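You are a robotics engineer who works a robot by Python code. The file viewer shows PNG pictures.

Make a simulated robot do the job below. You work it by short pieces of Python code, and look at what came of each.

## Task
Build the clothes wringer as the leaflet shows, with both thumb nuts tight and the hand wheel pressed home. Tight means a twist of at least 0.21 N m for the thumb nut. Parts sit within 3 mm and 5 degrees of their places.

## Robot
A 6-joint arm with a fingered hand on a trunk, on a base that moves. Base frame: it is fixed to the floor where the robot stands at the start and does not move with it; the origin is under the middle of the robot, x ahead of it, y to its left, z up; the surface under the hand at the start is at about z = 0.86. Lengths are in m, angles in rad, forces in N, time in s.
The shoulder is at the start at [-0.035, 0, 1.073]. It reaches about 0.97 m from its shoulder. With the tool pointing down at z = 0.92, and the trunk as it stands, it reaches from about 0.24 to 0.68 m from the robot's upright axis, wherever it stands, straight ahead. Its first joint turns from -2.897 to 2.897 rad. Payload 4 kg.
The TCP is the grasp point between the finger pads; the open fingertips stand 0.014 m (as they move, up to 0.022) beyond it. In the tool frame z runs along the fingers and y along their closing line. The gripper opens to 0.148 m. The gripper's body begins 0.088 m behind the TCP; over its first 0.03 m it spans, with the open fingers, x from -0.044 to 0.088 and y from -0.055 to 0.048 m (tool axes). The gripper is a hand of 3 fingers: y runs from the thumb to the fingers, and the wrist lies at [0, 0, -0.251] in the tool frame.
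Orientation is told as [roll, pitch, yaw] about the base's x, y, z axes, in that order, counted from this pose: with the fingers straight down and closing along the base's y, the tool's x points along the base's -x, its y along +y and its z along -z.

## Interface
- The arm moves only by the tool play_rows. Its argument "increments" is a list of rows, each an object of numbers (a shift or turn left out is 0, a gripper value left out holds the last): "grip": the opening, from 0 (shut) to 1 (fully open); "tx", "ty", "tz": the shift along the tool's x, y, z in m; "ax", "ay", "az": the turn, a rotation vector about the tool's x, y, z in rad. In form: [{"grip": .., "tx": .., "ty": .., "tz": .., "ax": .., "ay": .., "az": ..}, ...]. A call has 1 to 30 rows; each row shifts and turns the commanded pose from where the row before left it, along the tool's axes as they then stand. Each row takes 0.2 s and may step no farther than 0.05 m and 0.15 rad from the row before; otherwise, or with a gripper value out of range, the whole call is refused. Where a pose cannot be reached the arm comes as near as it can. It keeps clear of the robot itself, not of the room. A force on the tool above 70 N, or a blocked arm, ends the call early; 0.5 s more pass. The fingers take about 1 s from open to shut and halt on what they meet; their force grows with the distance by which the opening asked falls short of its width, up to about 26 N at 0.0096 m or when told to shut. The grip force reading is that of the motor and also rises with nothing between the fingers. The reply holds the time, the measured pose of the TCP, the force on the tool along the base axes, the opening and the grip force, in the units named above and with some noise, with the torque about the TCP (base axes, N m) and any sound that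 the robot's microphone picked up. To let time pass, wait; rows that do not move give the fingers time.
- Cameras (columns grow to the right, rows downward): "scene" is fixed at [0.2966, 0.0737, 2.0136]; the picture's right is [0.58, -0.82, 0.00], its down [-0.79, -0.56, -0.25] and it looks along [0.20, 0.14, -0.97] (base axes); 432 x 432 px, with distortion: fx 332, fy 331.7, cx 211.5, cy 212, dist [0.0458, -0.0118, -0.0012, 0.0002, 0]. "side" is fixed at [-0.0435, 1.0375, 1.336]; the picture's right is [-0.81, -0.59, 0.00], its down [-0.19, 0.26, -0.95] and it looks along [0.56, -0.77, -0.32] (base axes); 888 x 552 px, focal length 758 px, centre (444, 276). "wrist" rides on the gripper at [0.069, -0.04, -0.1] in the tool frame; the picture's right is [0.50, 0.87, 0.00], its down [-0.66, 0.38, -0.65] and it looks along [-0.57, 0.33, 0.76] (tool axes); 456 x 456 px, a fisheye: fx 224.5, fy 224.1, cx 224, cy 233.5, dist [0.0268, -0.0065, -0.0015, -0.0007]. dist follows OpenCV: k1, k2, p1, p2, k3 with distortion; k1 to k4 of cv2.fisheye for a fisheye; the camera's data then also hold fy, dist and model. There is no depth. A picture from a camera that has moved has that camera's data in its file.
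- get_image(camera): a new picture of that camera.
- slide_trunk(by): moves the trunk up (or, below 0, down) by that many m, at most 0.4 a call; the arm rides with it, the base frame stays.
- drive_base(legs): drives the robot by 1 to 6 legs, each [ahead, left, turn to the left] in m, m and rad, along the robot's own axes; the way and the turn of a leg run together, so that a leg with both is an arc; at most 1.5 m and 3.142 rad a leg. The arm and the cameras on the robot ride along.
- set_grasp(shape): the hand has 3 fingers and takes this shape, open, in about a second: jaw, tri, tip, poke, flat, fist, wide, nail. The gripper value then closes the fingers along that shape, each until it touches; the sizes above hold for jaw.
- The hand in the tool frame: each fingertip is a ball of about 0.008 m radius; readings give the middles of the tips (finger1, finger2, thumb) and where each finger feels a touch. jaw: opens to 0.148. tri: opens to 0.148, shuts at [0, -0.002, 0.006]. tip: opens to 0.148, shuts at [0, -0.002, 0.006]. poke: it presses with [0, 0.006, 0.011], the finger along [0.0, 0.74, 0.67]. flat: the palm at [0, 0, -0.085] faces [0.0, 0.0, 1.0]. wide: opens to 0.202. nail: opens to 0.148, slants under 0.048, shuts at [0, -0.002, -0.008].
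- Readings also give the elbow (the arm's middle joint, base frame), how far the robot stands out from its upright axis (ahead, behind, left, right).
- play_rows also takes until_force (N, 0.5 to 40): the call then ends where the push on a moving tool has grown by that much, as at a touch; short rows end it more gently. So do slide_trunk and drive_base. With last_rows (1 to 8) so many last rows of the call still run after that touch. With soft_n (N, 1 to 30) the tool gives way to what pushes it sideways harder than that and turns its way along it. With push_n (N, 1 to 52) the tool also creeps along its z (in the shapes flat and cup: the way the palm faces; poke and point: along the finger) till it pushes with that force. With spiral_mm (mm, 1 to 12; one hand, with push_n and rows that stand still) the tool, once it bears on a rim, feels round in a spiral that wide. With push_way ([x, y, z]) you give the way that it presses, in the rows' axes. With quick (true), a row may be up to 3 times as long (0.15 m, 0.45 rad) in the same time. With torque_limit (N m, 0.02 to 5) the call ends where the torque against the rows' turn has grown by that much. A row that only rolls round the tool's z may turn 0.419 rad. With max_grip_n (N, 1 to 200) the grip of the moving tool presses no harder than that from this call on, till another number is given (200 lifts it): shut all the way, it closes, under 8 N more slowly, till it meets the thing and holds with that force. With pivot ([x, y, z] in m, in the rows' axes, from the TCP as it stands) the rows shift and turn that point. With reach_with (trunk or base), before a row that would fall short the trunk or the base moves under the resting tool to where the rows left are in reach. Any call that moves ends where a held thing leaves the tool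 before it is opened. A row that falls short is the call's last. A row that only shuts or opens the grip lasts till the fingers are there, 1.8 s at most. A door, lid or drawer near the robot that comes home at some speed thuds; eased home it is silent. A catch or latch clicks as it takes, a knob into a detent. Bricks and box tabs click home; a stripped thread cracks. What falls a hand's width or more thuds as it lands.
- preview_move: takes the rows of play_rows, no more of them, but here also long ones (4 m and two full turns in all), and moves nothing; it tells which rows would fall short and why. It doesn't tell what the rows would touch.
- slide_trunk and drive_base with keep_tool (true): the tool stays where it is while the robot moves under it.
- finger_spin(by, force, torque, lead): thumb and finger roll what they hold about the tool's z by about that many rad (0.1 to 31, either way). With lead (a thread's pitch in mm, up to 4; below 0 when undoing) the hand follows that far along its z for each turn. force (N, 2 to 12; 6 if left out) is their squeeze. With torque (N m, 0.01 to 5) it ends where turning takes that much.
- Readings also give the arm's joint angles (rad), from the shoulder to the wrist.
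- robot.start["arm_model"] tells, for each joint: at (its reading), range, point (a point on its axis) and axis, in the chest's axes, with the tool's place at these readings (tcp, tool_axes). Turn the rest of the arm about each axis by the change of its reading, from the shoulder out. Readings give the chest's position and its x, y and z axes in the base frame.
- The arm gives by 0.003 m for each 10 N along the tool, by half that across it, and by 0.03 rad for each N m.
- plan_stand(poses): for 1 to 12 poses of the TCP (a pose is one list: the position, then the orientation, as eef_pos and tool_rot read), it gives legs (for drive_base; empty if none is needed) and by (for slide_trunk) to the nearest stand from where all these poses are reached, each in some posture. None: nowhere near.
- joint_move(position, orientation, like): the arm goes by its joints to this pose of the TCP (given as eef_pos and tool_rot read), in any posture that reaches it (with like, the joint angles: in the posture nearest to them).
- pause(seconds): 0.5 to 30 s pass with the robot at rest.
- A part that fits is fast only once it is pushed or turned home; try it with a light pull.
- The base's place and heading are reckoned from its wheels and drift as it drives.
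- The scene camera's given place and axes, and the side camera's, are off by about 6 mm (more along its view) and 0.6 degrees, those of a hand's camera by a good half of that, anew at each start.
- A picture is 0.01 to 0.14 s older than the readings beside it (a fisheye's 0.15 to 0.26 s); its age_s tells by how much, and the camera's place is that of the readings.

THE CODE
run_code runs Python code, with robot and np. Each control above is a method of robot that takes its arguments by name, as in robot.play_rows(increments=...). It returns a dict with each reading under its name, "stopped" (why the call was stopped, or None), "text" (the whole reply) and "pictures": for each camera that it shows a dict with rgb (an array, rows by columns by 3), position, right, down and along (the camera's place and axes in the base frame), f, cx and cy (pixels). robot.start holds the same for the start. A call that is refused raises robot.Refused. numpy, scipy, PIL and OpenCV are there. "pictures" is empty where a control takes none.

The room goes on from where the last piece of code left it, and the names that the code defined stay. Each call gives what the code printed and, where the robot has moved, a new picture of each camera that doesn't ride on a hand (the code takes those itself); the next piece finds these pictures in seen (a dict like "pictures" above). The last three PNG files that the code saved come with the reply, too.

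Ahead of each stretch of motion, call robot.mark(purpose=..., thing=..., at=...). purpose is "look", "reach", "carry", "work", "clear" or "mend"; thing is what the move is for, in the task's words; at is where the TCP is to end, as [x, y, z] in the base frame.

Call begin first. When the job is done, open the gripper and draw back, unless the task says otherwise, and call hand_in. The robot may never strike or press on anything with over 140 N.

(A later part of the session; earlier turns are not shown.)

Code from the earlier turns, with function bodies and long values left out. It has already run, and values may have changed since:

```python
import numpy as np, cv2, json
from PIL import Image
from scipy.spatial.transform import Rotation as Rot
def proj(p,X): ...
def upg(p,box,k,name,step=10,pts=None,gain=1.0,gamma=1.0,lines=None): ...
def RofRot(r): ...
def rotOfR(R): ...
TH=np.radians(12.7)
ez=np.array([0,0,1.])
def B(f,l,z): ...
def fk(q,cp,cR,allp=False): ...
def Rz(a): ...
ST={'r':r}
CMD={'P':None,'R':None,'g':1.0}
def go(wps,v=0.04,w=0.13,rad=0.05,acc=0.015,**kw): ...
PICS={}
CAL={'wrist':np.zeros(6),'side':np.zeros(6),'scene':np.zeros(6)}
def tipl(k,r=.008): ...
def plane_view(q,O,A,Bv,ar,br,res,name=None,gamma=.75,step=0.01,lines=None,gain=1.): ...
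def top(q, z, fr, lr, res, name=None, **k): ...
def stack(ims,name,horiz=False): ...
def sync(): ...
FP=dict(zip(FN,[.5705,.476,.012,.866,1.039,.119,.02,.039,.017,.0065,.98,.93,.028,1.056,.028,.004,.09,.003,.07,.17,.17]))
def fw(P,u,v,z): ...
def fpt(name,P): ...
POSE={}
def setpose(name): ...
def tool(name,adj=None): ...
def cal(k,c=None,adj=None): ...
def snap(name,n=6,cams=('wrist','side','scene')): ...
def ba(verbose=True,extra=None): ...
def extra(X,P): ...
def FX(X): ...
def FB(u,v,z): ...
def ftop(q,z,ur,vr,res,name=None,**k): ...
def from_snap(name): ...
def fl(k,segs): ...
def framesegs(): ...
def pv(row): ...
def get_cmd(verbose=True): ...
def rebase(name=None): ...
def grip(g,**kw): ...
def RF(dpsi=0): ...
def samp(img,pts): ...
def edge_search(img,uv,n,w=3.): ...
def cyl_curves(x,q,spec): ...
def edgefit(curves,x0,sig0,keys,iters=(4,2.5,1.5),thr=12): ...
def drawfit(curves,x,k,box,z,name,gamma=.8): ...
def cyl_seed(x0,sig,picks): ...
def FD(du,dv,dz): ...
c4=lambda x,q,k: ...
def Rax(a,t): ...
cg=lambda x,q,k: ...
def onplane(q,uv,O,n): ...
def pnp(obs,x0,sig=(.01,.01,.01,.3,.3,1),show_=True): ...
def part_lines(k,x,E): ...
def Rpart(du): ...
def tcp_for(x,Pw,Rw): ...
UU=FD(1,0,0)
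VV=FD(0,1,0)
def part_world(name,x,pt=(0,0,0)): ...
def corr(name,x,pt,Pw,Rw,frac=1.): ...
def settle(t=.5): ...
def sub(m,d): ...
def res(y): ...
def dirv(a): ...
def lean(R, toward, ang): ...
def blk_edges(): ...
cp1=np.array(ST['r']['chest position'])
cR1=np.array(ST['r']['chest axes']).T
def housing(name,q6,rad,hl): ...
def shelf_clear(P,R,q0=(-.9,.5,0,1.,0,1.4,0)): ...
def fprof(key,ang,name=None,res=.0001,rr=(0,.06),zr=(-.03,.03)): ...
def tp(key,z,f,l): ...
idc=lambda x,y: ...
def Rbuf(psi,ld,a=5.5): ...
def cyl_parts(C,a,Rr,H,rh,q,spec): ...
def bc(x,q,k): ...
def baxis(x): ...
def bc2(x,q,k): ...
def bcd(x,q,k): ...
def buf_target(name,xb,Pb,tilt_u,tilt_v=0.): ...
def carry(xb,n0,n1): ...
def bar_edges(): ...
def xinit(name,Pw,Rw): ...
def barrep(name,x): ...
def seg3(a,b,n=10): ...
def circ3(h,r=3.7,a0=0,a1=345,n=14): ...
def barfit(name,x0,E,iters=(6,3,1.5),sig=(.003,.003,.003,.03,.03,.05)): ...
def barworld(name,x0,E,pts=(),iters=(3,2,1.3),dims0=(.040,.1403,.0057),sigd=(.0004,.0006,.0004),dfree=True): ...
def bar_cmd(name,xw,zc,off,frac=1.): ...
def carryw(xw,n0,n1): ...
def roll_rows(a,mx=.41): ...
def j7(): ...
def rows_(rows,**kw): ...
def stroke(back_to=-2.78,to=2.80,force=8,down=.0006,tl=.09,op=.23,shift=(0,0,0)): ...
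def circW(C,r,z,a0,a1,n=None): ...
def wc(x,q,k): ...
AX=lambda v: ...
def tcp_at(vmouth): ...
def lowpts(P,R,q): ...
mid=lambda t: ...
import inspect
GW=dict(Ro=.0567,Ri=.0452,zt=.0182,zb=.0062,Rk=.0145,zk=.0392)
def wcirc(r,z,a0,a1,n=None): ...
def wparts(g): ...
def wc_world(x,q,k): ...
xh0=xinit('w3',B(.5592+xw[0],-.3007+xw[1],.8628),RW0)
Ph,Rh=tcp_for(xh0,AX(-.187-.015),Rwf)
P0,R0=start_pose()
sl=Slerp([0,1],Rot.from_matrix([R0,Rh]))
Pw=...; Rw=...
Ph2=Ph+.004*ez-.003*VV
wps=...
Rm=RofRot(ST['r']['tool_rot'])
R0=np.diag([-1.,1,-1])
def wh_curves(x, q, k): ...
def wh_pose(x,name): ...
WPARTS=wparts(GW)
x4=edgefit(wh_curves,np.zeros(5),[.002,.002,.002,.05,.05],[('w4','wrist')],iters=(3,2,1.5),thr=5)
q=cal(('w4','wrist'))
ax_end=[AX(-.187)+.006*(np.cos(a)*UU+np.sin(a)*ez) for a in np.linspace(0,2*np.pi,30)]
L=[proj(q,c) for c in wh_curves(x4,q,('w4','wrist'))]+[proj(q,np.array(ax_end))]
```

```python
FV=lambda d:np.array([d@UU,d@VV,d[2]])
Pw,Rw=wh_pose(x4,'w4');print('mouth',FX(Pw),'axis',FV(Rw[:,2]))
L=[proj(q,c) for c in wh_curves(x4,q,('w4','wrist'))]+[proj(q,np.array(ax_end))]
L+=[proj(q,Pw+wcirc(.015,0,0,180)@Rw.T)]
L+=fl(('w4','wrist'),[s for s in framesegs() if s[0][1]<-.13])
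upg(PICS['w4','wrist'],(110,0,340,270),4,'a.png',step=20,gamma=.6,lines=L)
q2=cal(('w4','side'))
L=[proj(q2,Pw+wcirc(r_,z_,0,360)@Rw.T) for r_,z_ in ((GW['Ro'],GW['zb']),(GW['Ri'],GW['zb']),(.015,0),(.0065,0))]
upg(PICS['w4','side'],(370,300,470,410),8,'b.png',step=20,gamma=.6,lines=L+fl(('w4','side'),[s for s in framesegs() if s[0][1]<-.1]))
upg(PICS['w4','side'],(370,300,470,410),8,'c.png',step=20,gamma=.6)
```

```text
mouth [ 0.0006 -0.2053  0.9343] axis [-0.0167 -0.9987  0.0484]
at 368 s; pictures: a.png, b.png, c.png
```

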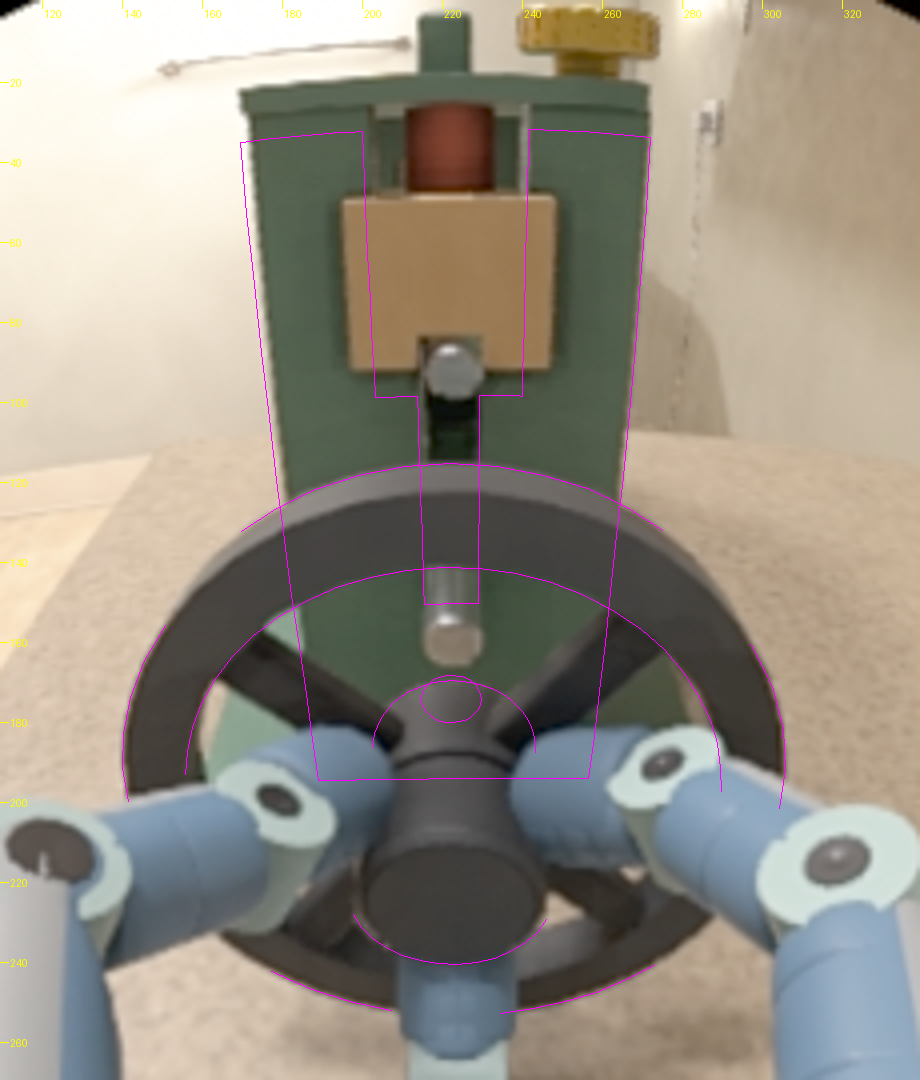

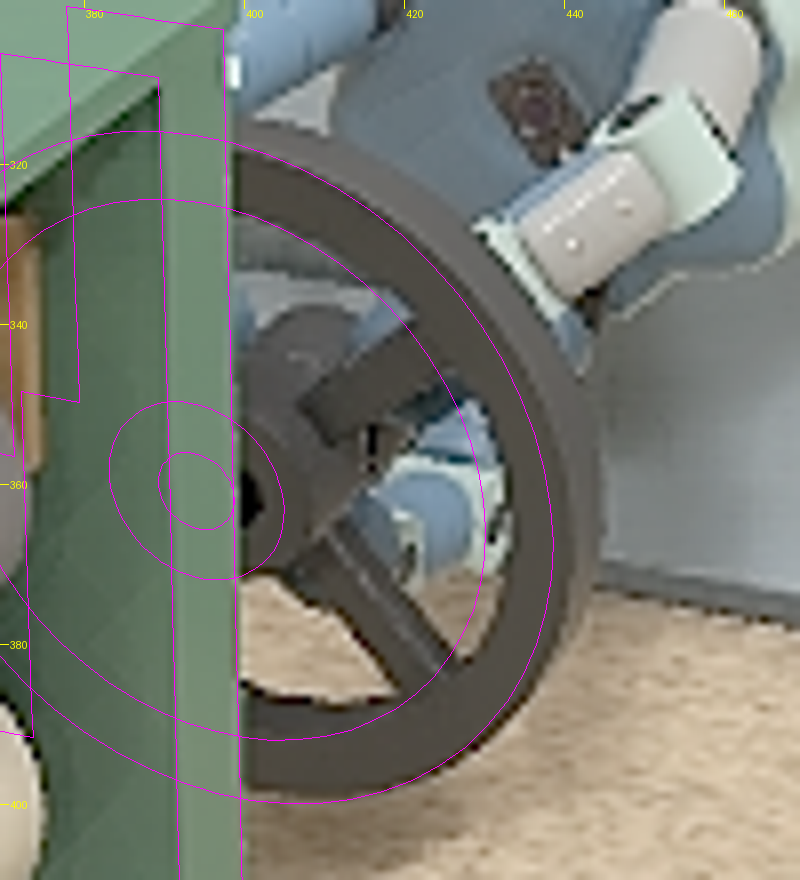

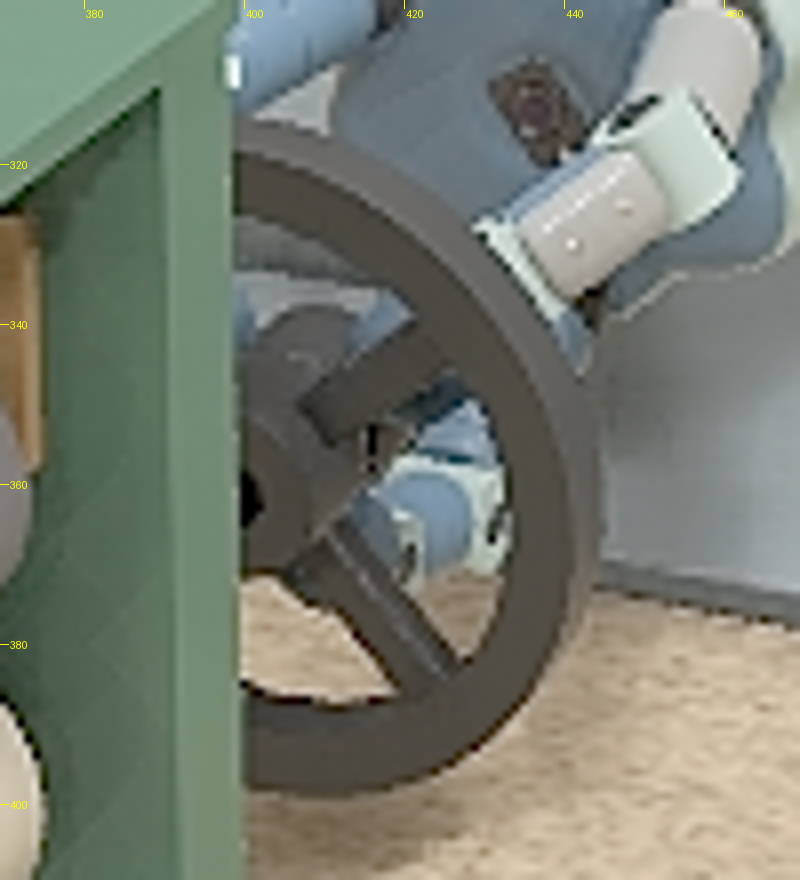

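```python
print(FP);print(CAL['wrist'],CAL['side'],CAL['scene'])
q=cal(('w4','wrist'));print('cam',FX(q['position']),FV(q['along']))
O=FB(0,-.1375,0)
plane_view(q,O,UU,ez,(-.06,.06),(1.075,.90),.0002,'a.png',gamma=.6)
top(('w4','scene'),.9324,(.66,.48),(.42,.18),.0003).save('b.png') if False else None
qs=cal(('w4','scene'))
L=[proj(qs,Pw+wcirc(r_,z_,0,360)@Rw.T) for r_,z_ in ((GW['Ro'],GW['zb']),(GW['Ro'],GW['zt']),(.015,0))]+[proj(qs,np.array(ax_end))]+fl(('w4','scene'),[s for s in framesegs() if s[0][1]<-.13])
upg(PICS['w4','scene'],(130,155,220,225),11,'b.png',step=10,gamma=.7,lines=L)
upg(PICS['w4','scene'],(130,155,220,225),11,'c.png',step=10,gamma=.7)
```

```text
{'cf': np.float64(0.5669900477678806), 'cl': np.float64(0.47738906076466353), 'yaw': np.float64(0.020175951547907276), 'zb': np.float64(0.86798384272339), 'zt': np.float64(1.0392547592760337), 'a': np.float64(0.11824482002986503), 't': np.float64(0.0193233541349694), 'W': np.float64(0.0394649517128158), 'w1': np.float64(0.01579631215986391), 'w2': np.float64(0.006670128725909425), 'zs': np.float64(0.9802709428862015), 'z0': np.float64(0.9262886181943939), 'sf': np.float64(0.028064492620651065), 'zst': np.float64(1.0575901277267774), 'ri': np.float64(0.02976393947677586), 'rw': np.float64(0.0038247161393478823), 'rl': np.float64(0.08908512680499103), 'rh': np.float64(0.004441631452985695), 'pw': np.float64(0.07339105929407305), 'pl': np.float64(0.16702146180009955), 'pr': np.float64(0.16892896749147482)}
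[ 0.0009 -0.0012 -0.0034 -0.007  -0.0013  0.0025] [ 0.0112  0.0057 -0.0003 -0.0034 -0.0074 -0.0015] [-0.0066  0.0033  0.0054  0.0032 -0.0032 -0.0077]
cam [ 0.0012 -0.3354  1.0403] [-0.0021  0.6278 -0.7784]
at 368 s; pictures: a.png, b.png, c.png
```

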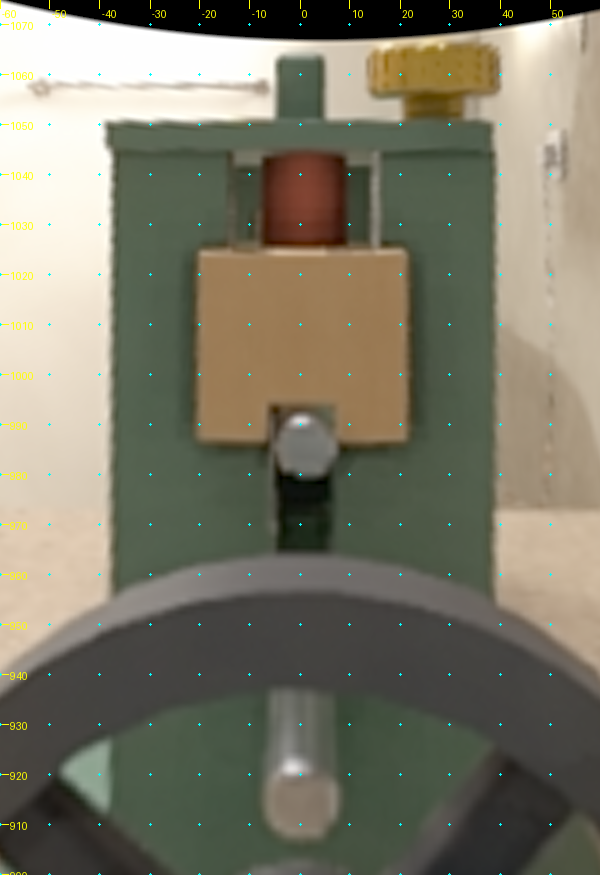

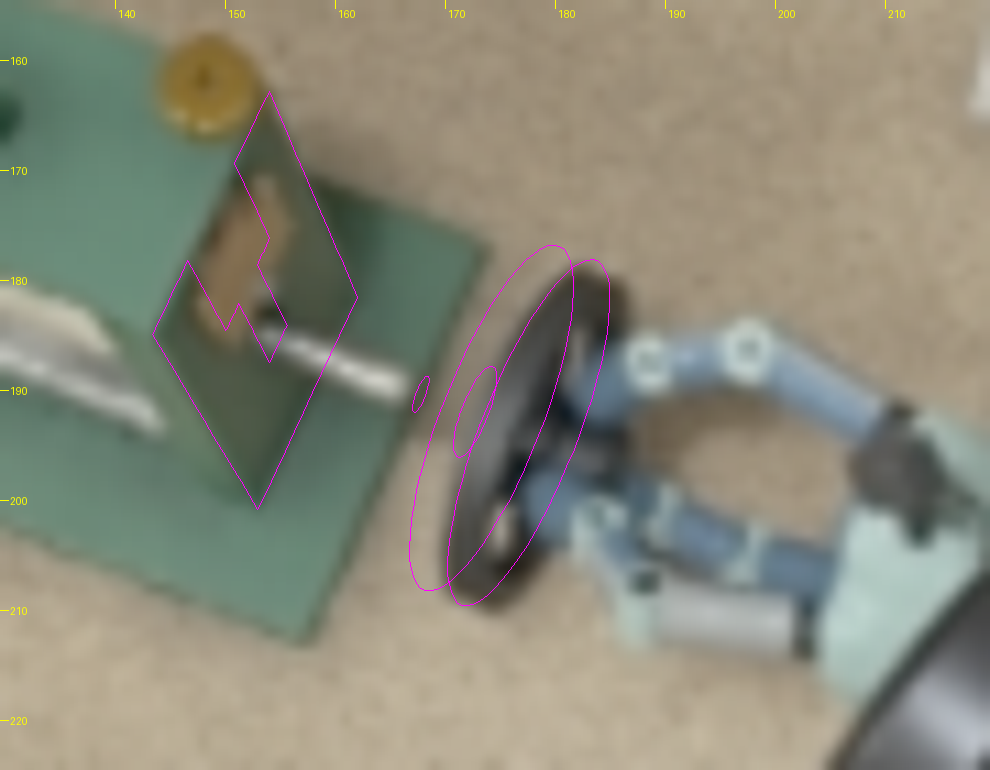

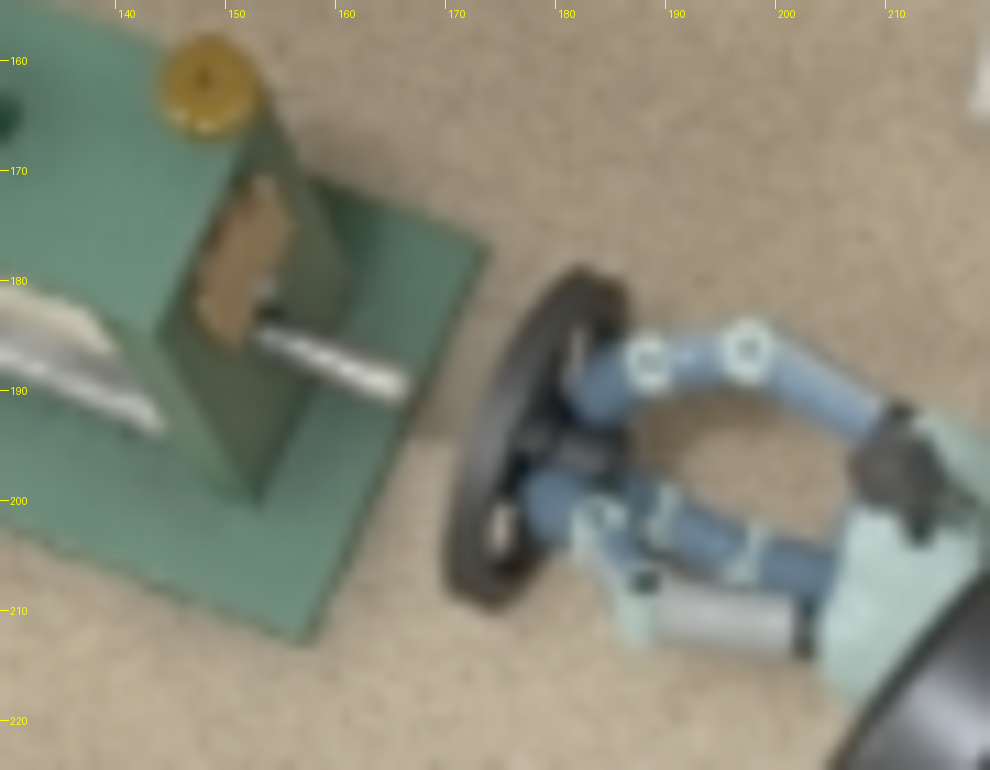

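```python
def lineF(a,b,n=10): return np.array([FB(*(np.array(a)*(1-t)+np.array(b)*t)) for t in np.linspace(0,1,n)])
def circF(u,v,z,r,a0,a1,n=12):
    a=np.radians(np.linspace(a0,a1,n));return np.array([FB(u+r*np.cos(t),v,z+r*np.sin(t)) for t in a])
FA=np.stack([UU,VV,ez],1)
vo=-(FP['a']+FP['t']);W_=FP['W'];zt_=FP['zt'];zb_=FP['zb']
def hand_T(x,name):
    P,R=tool(name);dR=Rot.from_rotvec(FA@x[3:6]).as_matrix();return P,dR,FA@x[:3]
def wheel_true(x,name):
    Pw,Rw=wh_pose(x[6:11],name);P,dR,d=hand_T(x,name);return P+d+dR@(Pw-P),dR@Rw
def geo(x):
    g=dict(GW)
    for i,k in enumerate(('Ro','Ri','zt','zb','Rk','zk')): g[k]+=x[11+i]
    g['Rh']=.015+x[17];g['z0']=x[18];return g
def joint_curves(x,q,k):
    name,cam=k;g=geo(x);P,dR,d=hand_T(x,name);Pw,Rw=wheel_true(x,name)
    va=-.181+x[19];ua=x[20];vg=-.145+x[21]
    if cam=='wrist':
        Wp=wparts(g)+[wcirc(g['Ro'],g['zt'],60,124),wcirc(g['Rh'],g['z0'],55,130,8)]
        Wp[1]=wcirc(g['Ri'],g['zt'],58,126);Wp+=[wcirc(g['Ri'],g['zb'],168,186,4)]
        C=[Pw+c@Rw.T for c in Wp]
        C+=[lineF((s*W_,vo,.965),(s*W_,vo,1.035)) for s in (1,-1)]
        C+=[lineF((-.035,vo,zt_+.006),(-.008,vo,zt_+.006),5),circF(x[27],vg,.9795,.006,0,330)]
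        if AXVIS.get(name,True): C+=[circF(ua,va,.9324,.006,150,390)]
        C+=[lineF((-FP['pw'],-.164,zb_),(-FP['pw'],-.135,zb_),4)] if False else []
        return [P+(c-P-d)@dR for c in C]
    if cam=='side':
        o=q['right']*x[22]+q['down']*x[23]
        C=[Pw+wcirc(*a)@Rw.T for a in SIDE_ARCS(g)]
        C+=[lineF((-W_,vo,.885),(-W_,vo,.905),5),lineF((-W_,vo,1.0),(-W_,vo,1.035),5),lineF((-FP['pw'],-.16,zb_),(-FP['pw'],-.10,zb_),6),lineF((-.068,-FP['pr'],zb_),(-.045,-FP['pr'],zb_),5),lineF((-.035,vo,zt_+.006),(-.005,vo,zt_+.006),5)]
        return [c+o for c in C]
    o=q['right']*x[24]+q['down']*x[25]
    C=[Pw+wcirc(*a)@Rw.T for a in SCENE_ARCS(g)]
    C+=[lineF((-.06,-FP['pr'],zb_),(-.03,-FP['pr'],zb_),5),lineF((.03,-FP['pr'],zb_),(.06,-FP['pr'],zb_),5),lineF((-FP['pw'],-.16,zb_),(-FP['pw'],-.06,zb_),8),lineF((FP['pw'],-.16,zb_),(FP['pw'],-.13,zb_),4)]
    return [c+o for c in C]
AXVIS={}
Pw,Rw=wh_pose(x4,'w4');print('wheel x,y in frame',FV(Rw[:,0]),FV(Rw[:,1]))
SIDE_ARCS=lambda g:[(g['Ro'],g['zt'],112,200),(g['Ro'],g['zb'],235,285),(g['Ri'],g['zb'],150,210),(g['Ro'],g['zb'],112,170)]
SCENE_ARCS=lambda g:[(g['Ro'],g['zb'],10,170),(g['Ro'],g['zt'],-30,-5,4),(g['Ro'],g['zt'],185,215,4)]
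xj=np.zeros(28);xj[:3]=[0,-.009,-.003];xj[6:11]=x4
sj=np.array([.005,.008,.005,.012,.012,.012]+[.002,.002,.002,.05,.05]+[.0007]*4+[.001,.001,.002,.001]+[.006,.001,.004]+[.002]*4+[.001,.001])
keys=[('w4',c) for c in ('wrist','side','scene')]
def drawall(x,name='w4'):
    drawfit(joint_curves,x,(name,'wrist'),(110,0,340,270),4,'a.png',gamma=.6)
    drawfit(joint_curves,x,(name,'side'),(340,280,470,490),5,'b.png',gamma=.6)
    drawfit(joint_curves,x,(name,'scene'),(120,155,210,225),11,'c.png',gamma=.7)
drawall(xj)
```

```text
wheel x,y in frame [ 0.9992 -0.0185 -0.0363] [0.0372 0.0478 0.9982]
at 368 s; pictures: a.png, b.png, c.png
```

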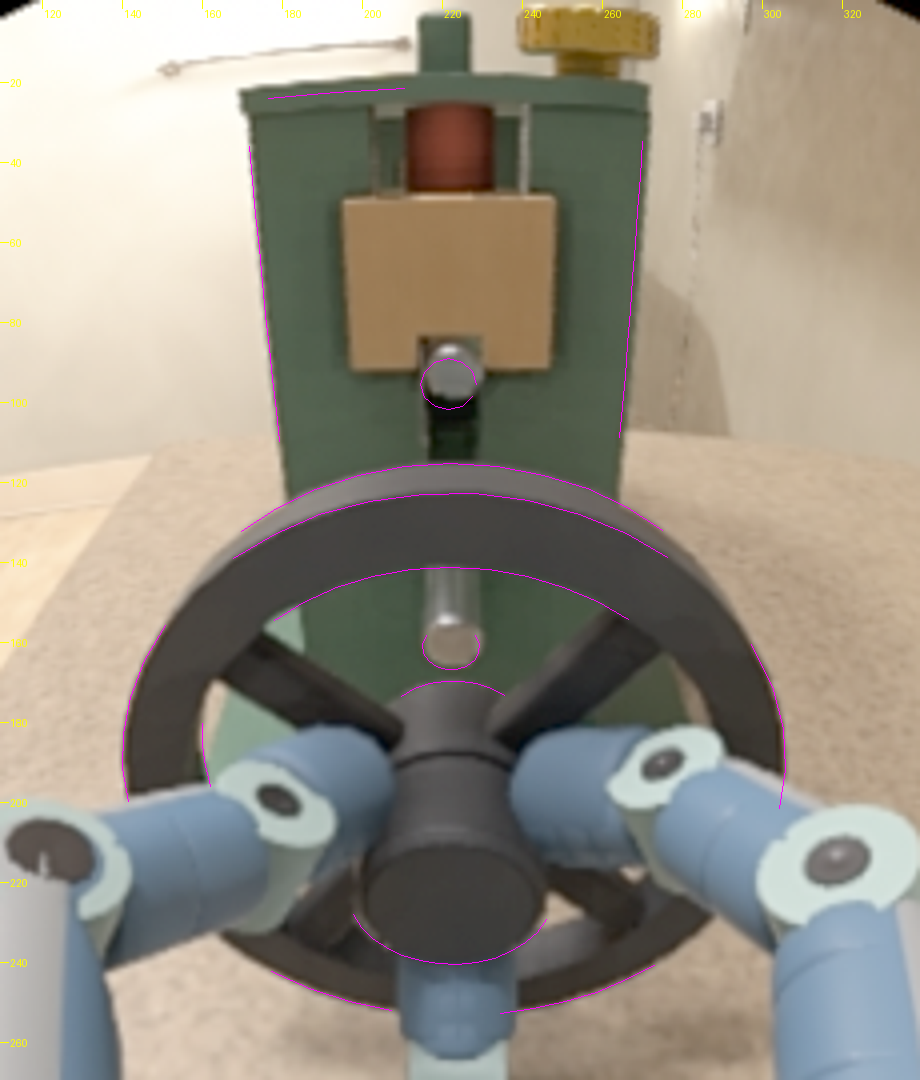

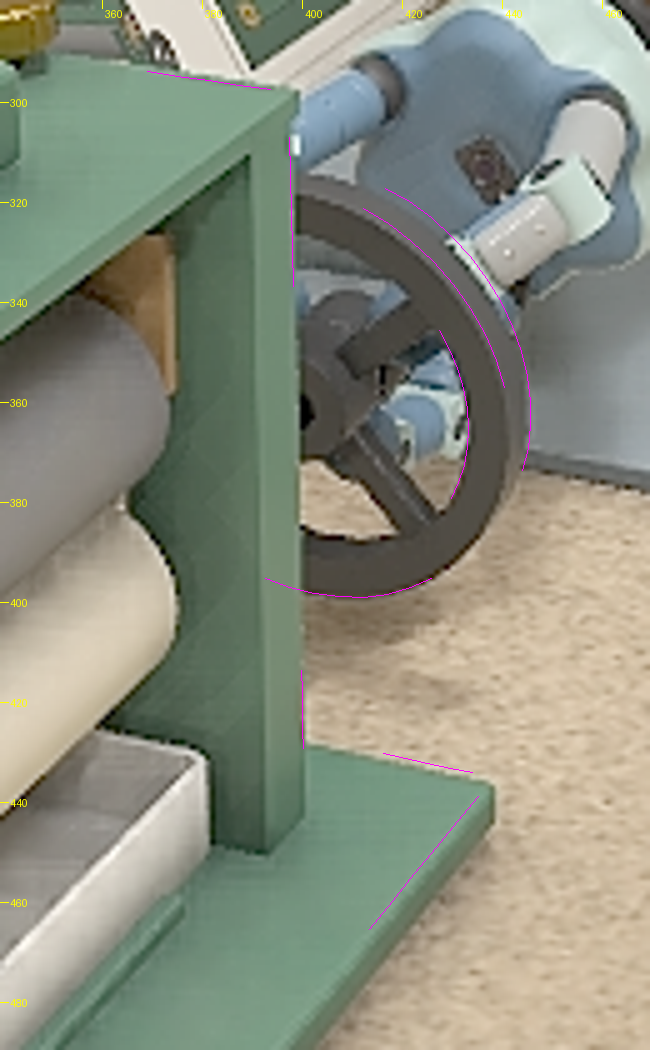

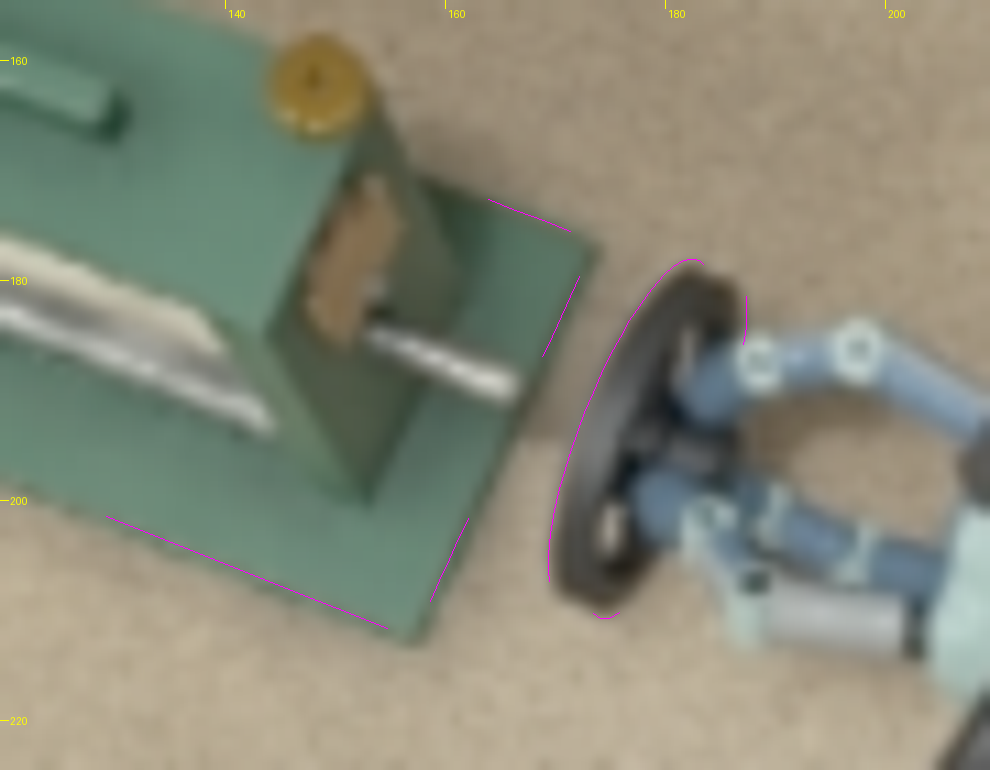

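```python
def joint_curves(x,q,k):
    name,cam=k;g=geo(x);P,dR,d=hand_T(x,name);Pw,Rw=wheel_true(x,name)
    va=-.181+x[19];ua=x[20];vg=-.145+x[21];pr=.166+x[26];za=.9324+x[28];zg=.9795+x[29];th=.006+x[30]
    if cam=='wrist':
        Wp=wparts(g)+[wcirc(g['Ro'],g['zt'],60,124),wcirc(g['Rh'],g['z0'],55,130,8)]
        Wp[1]=wcirc(g['Ri'],g['zt'],58,126);Wp+=[wcirc(g['Ri'],g['zb'],168,184,4)]
        C=[Pw+c@Rw.T for c in Wp]
        C+=[lineF((s*W_,vo,.965),(s*W_,vo,1.035)) for s in (1,-1)]
        C+=[lineF((-.035,vo,zt_+th),(-.008,vo,zt_+th),5),circF(x[27],vg,zg,.006,-30,210),lineF((-.005,vo,zt_),(.005,vo,zt_),3)]
        if AXVIS.get(name,True): C+=[circF(ua,va,za,.006,170,370)]
        return [P+(c-P-d)@dR for c in C]
    if cam=='side':
        o=q['right']*x[22]+q['down']*x[23]
        C=[Pw+wcirc(*a)@Rw.T for a in SIDE_ARCS(g)]
        C+=[lineF((-W_,vo,.885),(-W_,vo,.905),5),lineF((-W_,vo,.985),(-W_,vo,1.025),5),lineF((-FP['pw'],-.16,zb_),(-FP['pw'],-.10,zb_),6),lineF((-.068,-pr,zb_),(-.045,-pr,zb_),5),lineF((-.035,vo,zt_+th),(-.005,vo,zt_+th),5)]
        return [c+o for c in C]
    o=q['right']*x[24]+q['down']*x[25]
    C=[Pw+wcirc(*a)@Rw.T for a in SCENE_ARCS(g)]
    C+=[lineF((-.06,-pr,zb_-.004),(-.03,-pr,zb_-.004),5),lineF((.03,-pr,zb_-.004),(.06,-pr,zb_-.004),5),lineF((-FP['pw'],-.16,zb_),(-FP['pw'],-.06,zb_),8),lineF((FP['pw'],-.16,zb_),(FP['pw'],-.13,zb_),4)]
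    return [c+o for c in C]
SIDE_ARCS=lambda g:[(g['Ro'],g['zt'],92,128),(g['Ro'],g['zt'],165,200),(g['Ro'],g['zb'],222,268),(g['Ri'],g['zb'],160,210),(g['Ro'],g['zb'],100,190),(g['Ri'],g['zb'],92,122)]
SCENE_ARCS=lambda g:[(g['Ro'],g['zb'],20,160,10)]
xj=np.zeros(31);xj[:3]=[0,-.009,-.004];xj[6:11]=x4
sj=np.array([.005,.008,.005,.012,.012,.012]+[.002,.003,.003,.05,.05]+[.0012,.0012,.001,.001]+[.001,.001,.002,.001]+[.006,.001,.004]+[.002]*4+[.003,.001,.001,.001,.001])
xj1=edgefit(joint_curves,xj,sj,keys,iters=(3,2,1.5,1.5),thr=6)
drawall(xj1)
def report(x,name):
    Pw,Rw=wheel_true(x,name);g=geo(x);M=FX(Pw+Rw[:,2]*g['z0']);print('mouth',(M*1000).round(1),'axis',FV(Rw[:,2]).round(4),'axle end',np.round([x[20]*1000,(-.181+x[19])*1000,932.4+x[28]*1000],1),{k:round(v*1000,1) for k,v in g.items()})
report(xj1,'w4')
```

```text
fit [  0.7  -5.5  -2.6 -10.8  -0.8  10.3  -0.4   0.7   1.2 -49.8 -15.6  -0.6
  -0.5  -0.2   0.3  -0.2   0.1  -0.   -0.1   3.6   0.3   8.2   0.8   1.4
   1.9   4.9   3.    0.6   0.3   0.8   2.3] sd [0.7 0.7 0.9 8.3 3.9 6.1 0.1 0.6 0.9 3.3 4.5 0.3 0.3 0.6 0.6 0.6 0.7 0.7
 0.9 1.7 0.3 4.5 0.2 0.4 0.8 0.7 0.8 0.2 1.  1.2 0.5] med 0.3
mouth [   0.7 -211.9  932.2] axis [-0.0041 -0.998   0.0632] axle end [   0.3 -177.4  932.7] {'Ro': np.float64(56.3), 'Ri': np.float64(45.2), 'zt': np.float64(18.8), 'zb': np.float64(6.6), 'Rk': np.float64(15.5), 'zk': np.float64(38.9), 'Rh': np.float64(15.0), 'z0': np.float64(-0.1)}
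at 368 s; pictures: a.png, b.png, c.png
```

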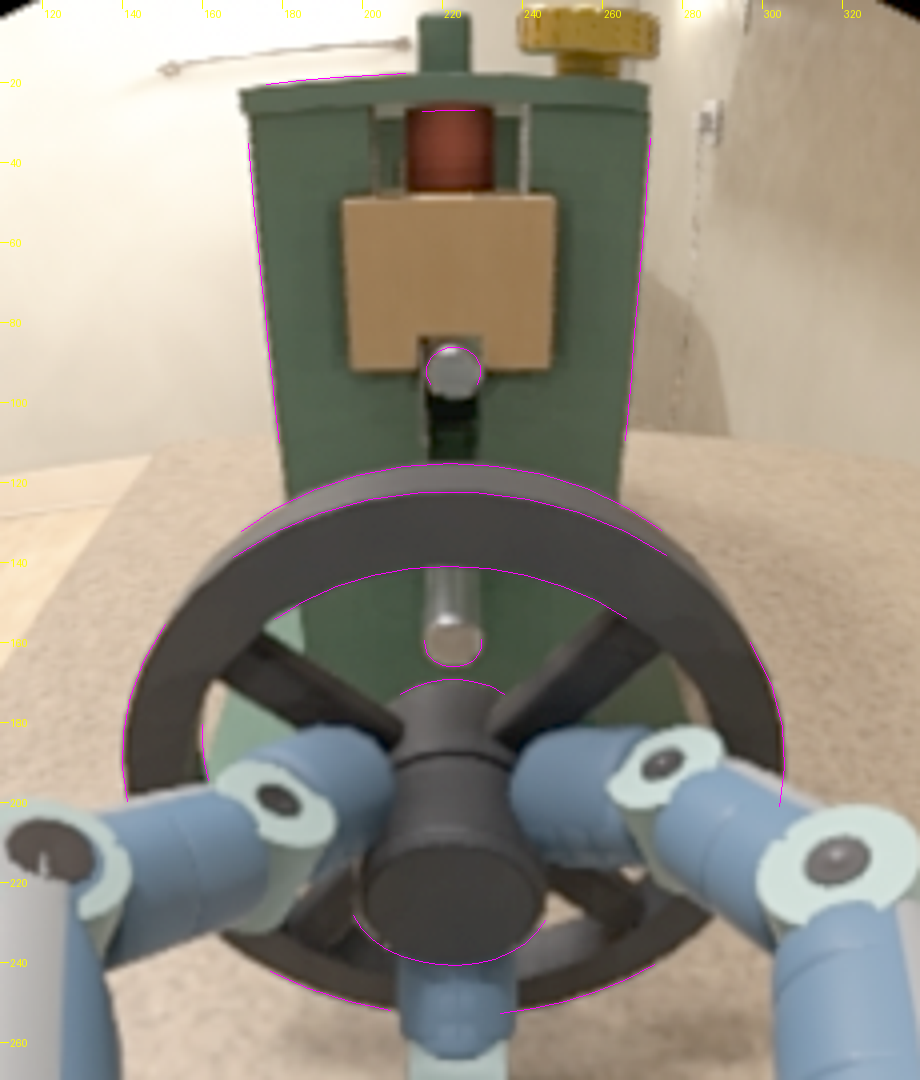

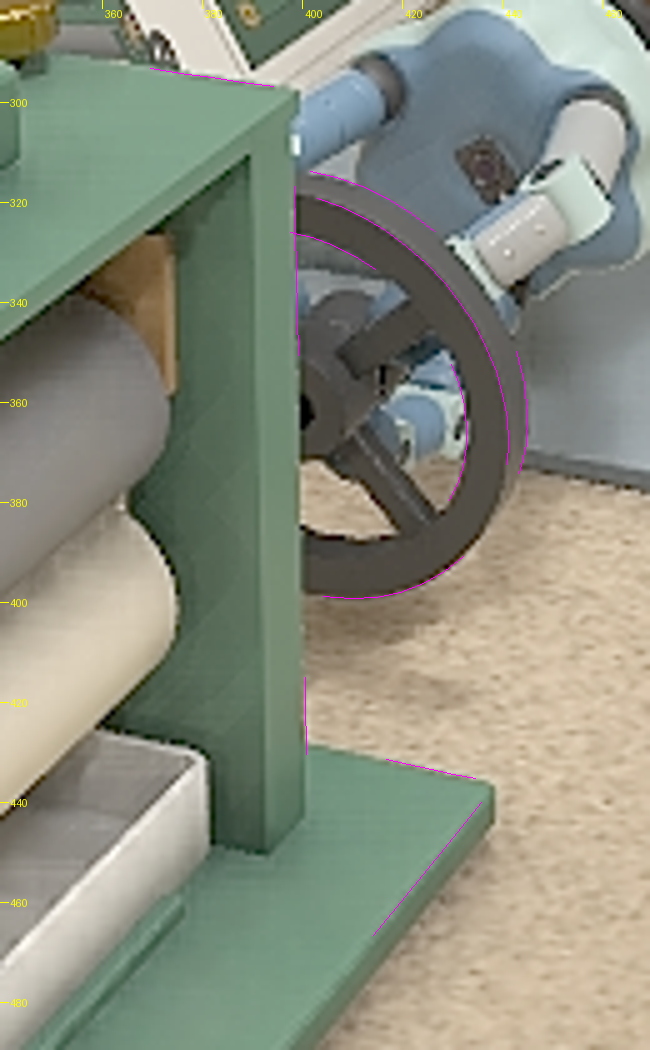

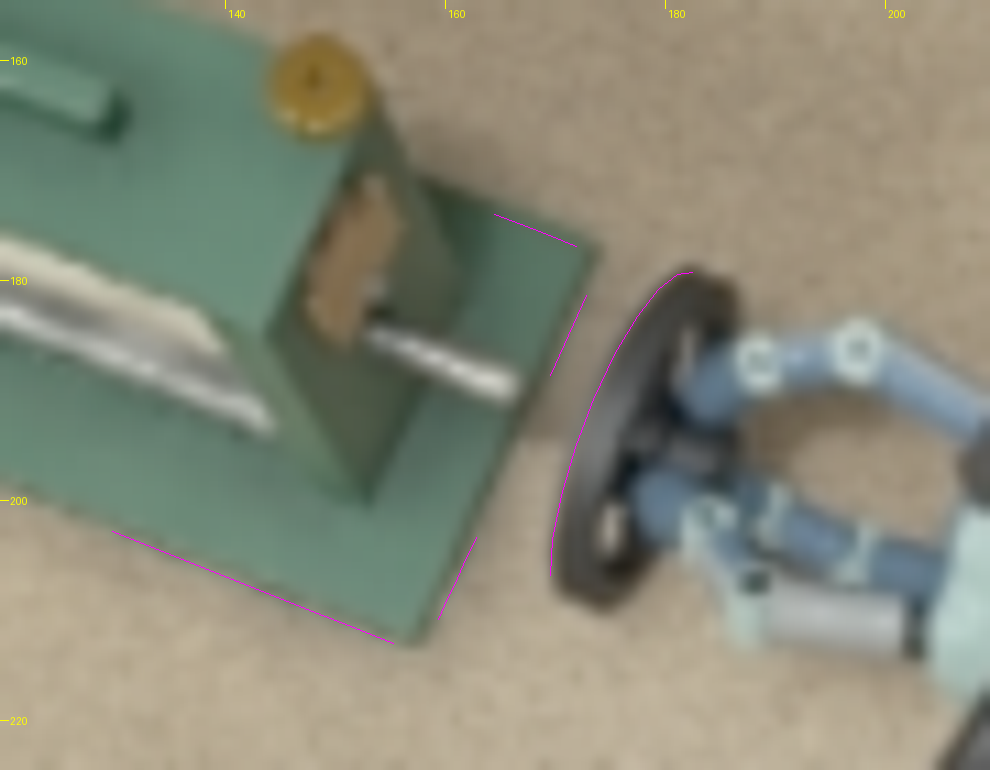

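```python
q2=cal(('w4','side'));o=q2['right']*xj1[22]+q2['down']*xj1[23]
L=[proj(q2,circF(0,v,z,r_,0,360,40)+o) for v,z,r_ in ((-.110,.9324,.0235),(-.110,.9795,.0235))]
upg(PICS['w4','side'],(320,320,420,450),8,'a.png',step=10,gamma=.7,lines=L)
L=[proj(q2,circF(0,v,z,r_,0,360,40)) for v,z,r_ in ((.145,.9324,.006),(.145,.9795,.006),(.1375,.9324,.006))]+fl(('w4','side'),[s for s in framesegs() if s[0][1]>.13])
upg(PICS['w4','side'],(160,430,270,552),8,'b.png',step=10,gamma=.7,lines=L)
upg(PICS['w4','side'],(160,430,270,552),8,'c.png',step=10,gamma=.7)
print([k for k in PICS if k[1]=='side'])
```

```text
[('s0', 'side'), ('s1', 'side'), ('t1', 'side'), ('t2', 'side'), ('t3', 'side'), ('t4', 'side'), ('t5', 'side'), ('t6', 'side'), ('t7', 'side'), ('c1', 'side'), ('c2', 'side'), ('c3', 'side'), ('c4', 'side'), ('c5', 'side'), ('g1', 'side'), ('g2', 'side'), ('g3', 'side'), ('g4', 'side'), ('b1', 'side'), ('b2', 'side'), ('b3', 'side'), ('b4', 'side'), ('b5', 'side'), ('b6', 'side'), ('b7', 'side'), ('b8', 'side'), ('d1', 'side'), ('d2', 'side'), ('d3', 'side'), ('d4', 'side'), ('d5', 'side'), ('d6', 'side'), ('e1', 'side'), ('e2', 'side'), ('e3', 'side'), ('e4', 'side'), ('e5', 'side'), ('e6', 'side'), ('e7', 'side'), ('e8', 'side'), ('e9', 'side'), ('f1', 'side'), ('f2', 'side'), ('f3', 'side'), ('f4', 'side'), ('f5', 'side'), ('f6', 'side'), ('f7', 'side'), ('h1', 'side'), ('h2', 'side'), ('h3', 'side'), ('h4', 'side'), ('h5', 'side'), ('h6', 'side'), ('h7', 'side'), ('h8', 'side'), ('h9', 'side'), ('h10', 'side'), ('i1', 'side'), ('i2', 'side'), ('i3', 'side'), ('i4', 'side'), ('j1', 'side'), ('j2', 'side'), ('j3', 'side'), ('j4', 'side'), ('j5', 'side'), ('j6', 'side'), ('j7', 'side'), ('j8', 'side'), ('j9', 'side'), ('k1', 'side'), ('k2', 'side'), ('k3', 'side'), ('k4',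 'side'), ('k5', 'side'), ('k6', 'side'), ('k7', 'side'), ('k8', 'side'), ('w1', 'side'), ('w2', 'side'), ('w3', 'side'), ('w4', 'side')]
at 368 s; pictures: a.png, b.png, c.png
```

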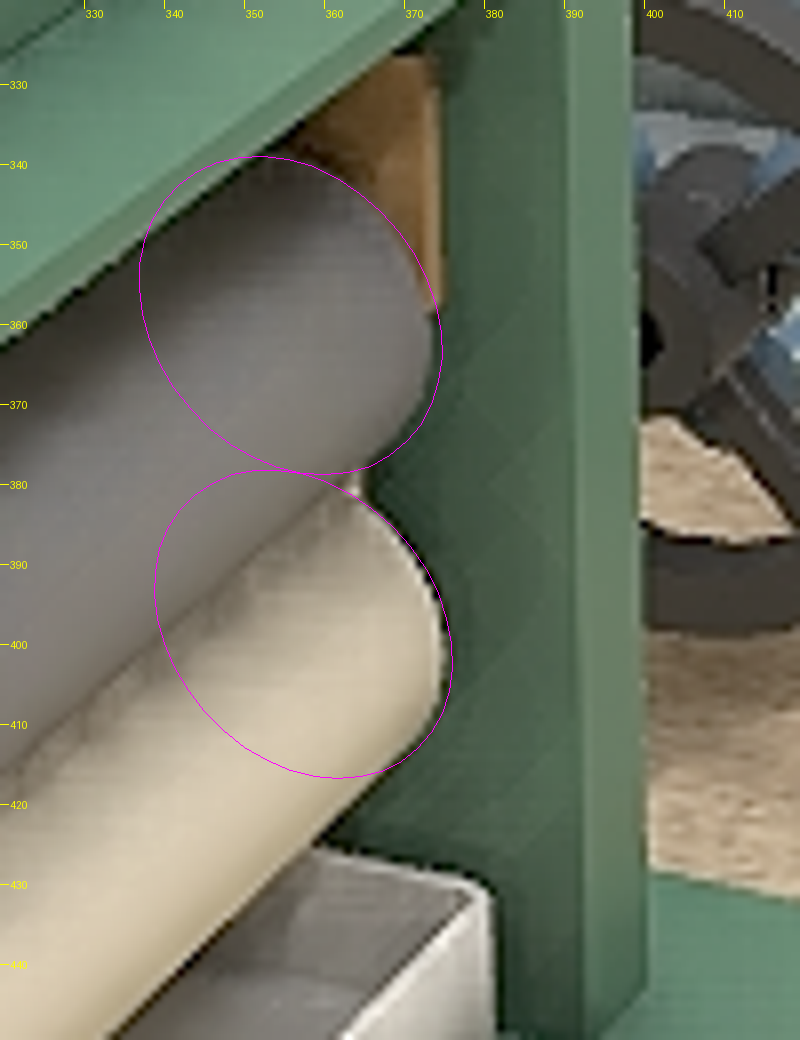

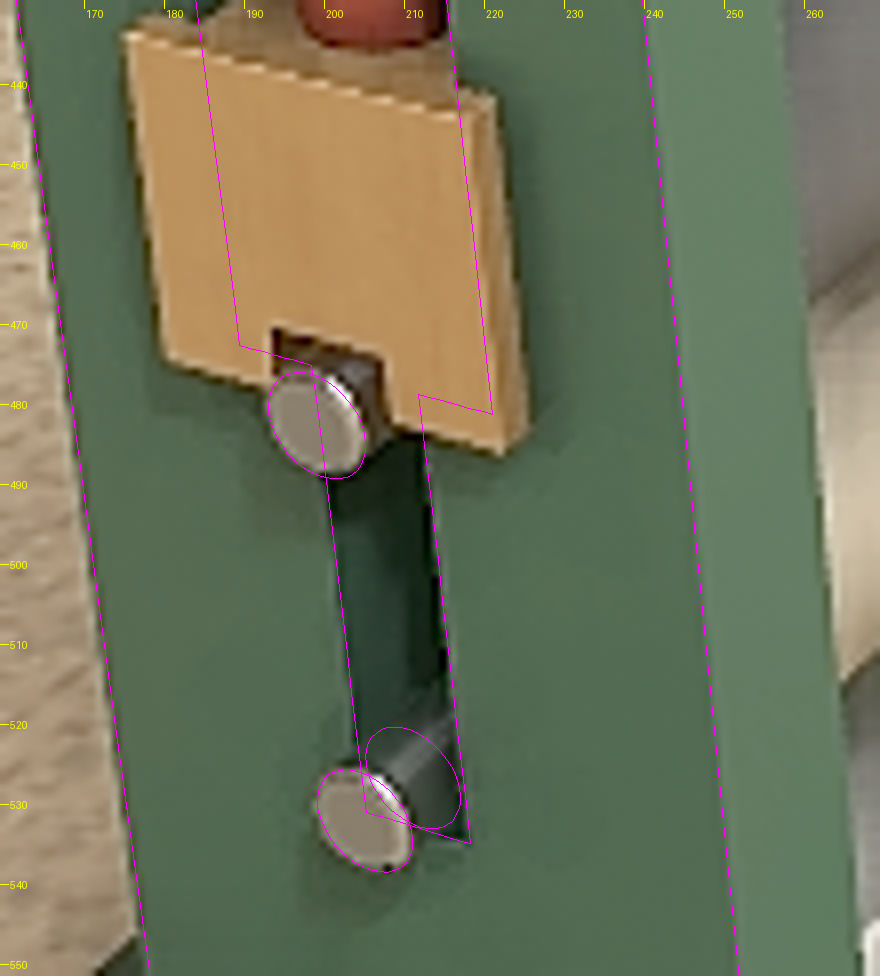

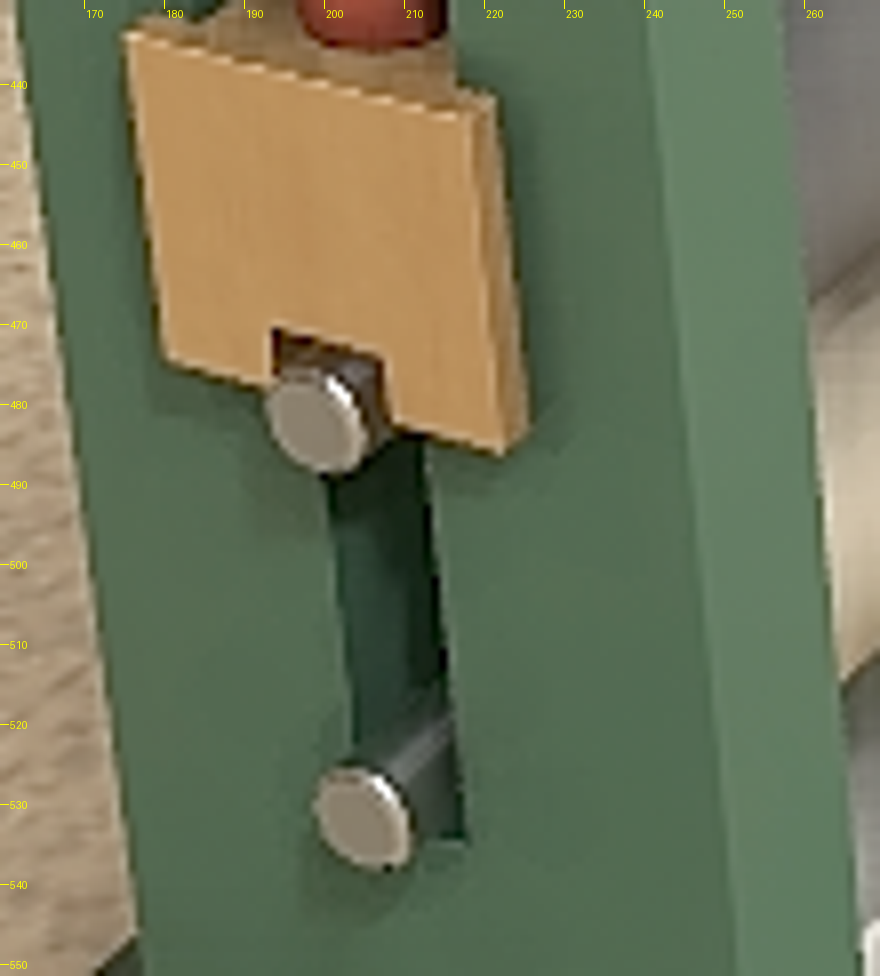

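```python
sj2=sj.copy();sj2[30]=.0003;sj2[21]=.001;sj2[28]=sj2[29]=.0005
xj0=xj.copy();xj0[21]=.001;xj0[2]=-.004;xj0[3]=-.012;xj0[1]=-.007;xj0[19]=.002
xj2=edgefit(joint_curves,xj0,sj2,keys,iters=(3,2,1.5,1.5),thr=6)
report(xj2,'w4');drawall(xj2)
xj3=edgefit(joint_curves,xj0,sj2,keys[:1],iters=(3,2,1.5,1.5),thr=6);report(xj3,'w4')
xj4=edgefit(joint_curves,xj0,sj2,keys[:2],iters=(3,2,1.5,1.5),thr=6);report(xj4,'w4')
```

```text
fit [  0.9  -5.8  -2.5 -16.8  -0.7  12.2  -0.4   0.5   0.9 -48.9 -16.2  -0.4
  -0.4  -0.2   0.2  -0.2   0.2   0.   -0.1   3.    0.4   1.4   0.8   1.1
   2.2   5.    2.6   0.5   0.1   1.9   1.6] sd [0.7 0.6 0.8 7.7 4.  6.1 0.1 0.6 0.8 3.4 4.5 0.3 0.3 0.6 0.6 0.6 0.7 0.7
 0.9 1.2 0.3 1.1 0.2 0.5 0.8 0.7 0.9 0.2 0.5 0.7 0.6] med 0.31
mouth [   0.9 -212.   931.8] axis [-0.0029 -0.9977  0.0684] axle end [   0.4 -178.   932.5] {'Ro': np.float64(56.5), 'Ri': np.float64(45.4), 'zt': np.float64(18.8), 'zb': np.float64(6.5), 'Rk': np.float64(15.5), 'zk': np.float64(39.0), 'Rh': np.float64(15.0), 'z0': np.float64(-0.1)}
fit [ -0.5  -5.4  -4.8  -8.3  -2.6  -0.4  -0.4  -0.3   0.2 -48.  -17.2  -0.
  -0.1  -0.2   0.1  -0.1   0.3   0.2  -0.1   1.2  -0.    1.6  -0.    0.
  -0.   -0.    0.    0.7   0.    0.7   0. ] sd [ 1.3  0.9  1.3 10.7  3.9 10.1  0.1  1.2  1.4  4.1  4.8  0.7  0.6  0.6
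  0.7  0.6  0.7  0.7  1.   1.   0.5  1.2  2.   2.   2.   2.   3.   0.3
  0.5  0.5  0.2] med 0.2
mouth [  -0.  -210.8  929.2] axis [-0.0166 -0.9981  0.059 ] axle end [  -0.  -179.8  932.4] {'Ro': np.float64(56.9), 'Ri': np.float64(45.7), 'zt': np.float64(18.8), 'zb': np.float64(6.4), 'Rk': np.float64(15.6), 'zk': np.float64(39.1), 'Rh': np.float64(15.2), 'z0': np.float64(-0.1)}
fit [  0.5  -5.3  -4.6  -7.3  -1.8   8.1  -0.5   0.9   1.3 -49.8 -16.6  -0.7
  -0.6  -0.2   0.3  -0.3   0.1  -0.1  -0.1   1.8   0.3   1.5   0.8  -0.1
   0.    0.   -0.    0.8   0.    1.1   0.6] sd [0.7 0.7 1.  8.3 3.8 6.6 0.1 0.6 0.9 3.3 4.5 0.4 0.3 0.6 0.6 0.6 0.7 0.7
 0.9 1.  0.3 1.2 0.2 0.5 2.  2.  0.9 0.2 0.5 0.6 0.4] med 0.24
mouth [   0.6 -211.8  930.6] axis [-0.0073 -0.9982  0.0599] axle end [   0.3 -179.2  932.4] {'Ro': np.float64(56.2), 'Ri': np.float64(45.2), 'zt': np.float64(18.8), 'zb': np.float64(6.6), 'Rk': np.float64(15.5), 'zk': np.float64(38.9), 'Rh': np.float64(14.9), 'z0': np.float64(-0.1)}
at 368 s; pictures: a.png, b.png, c.png
```

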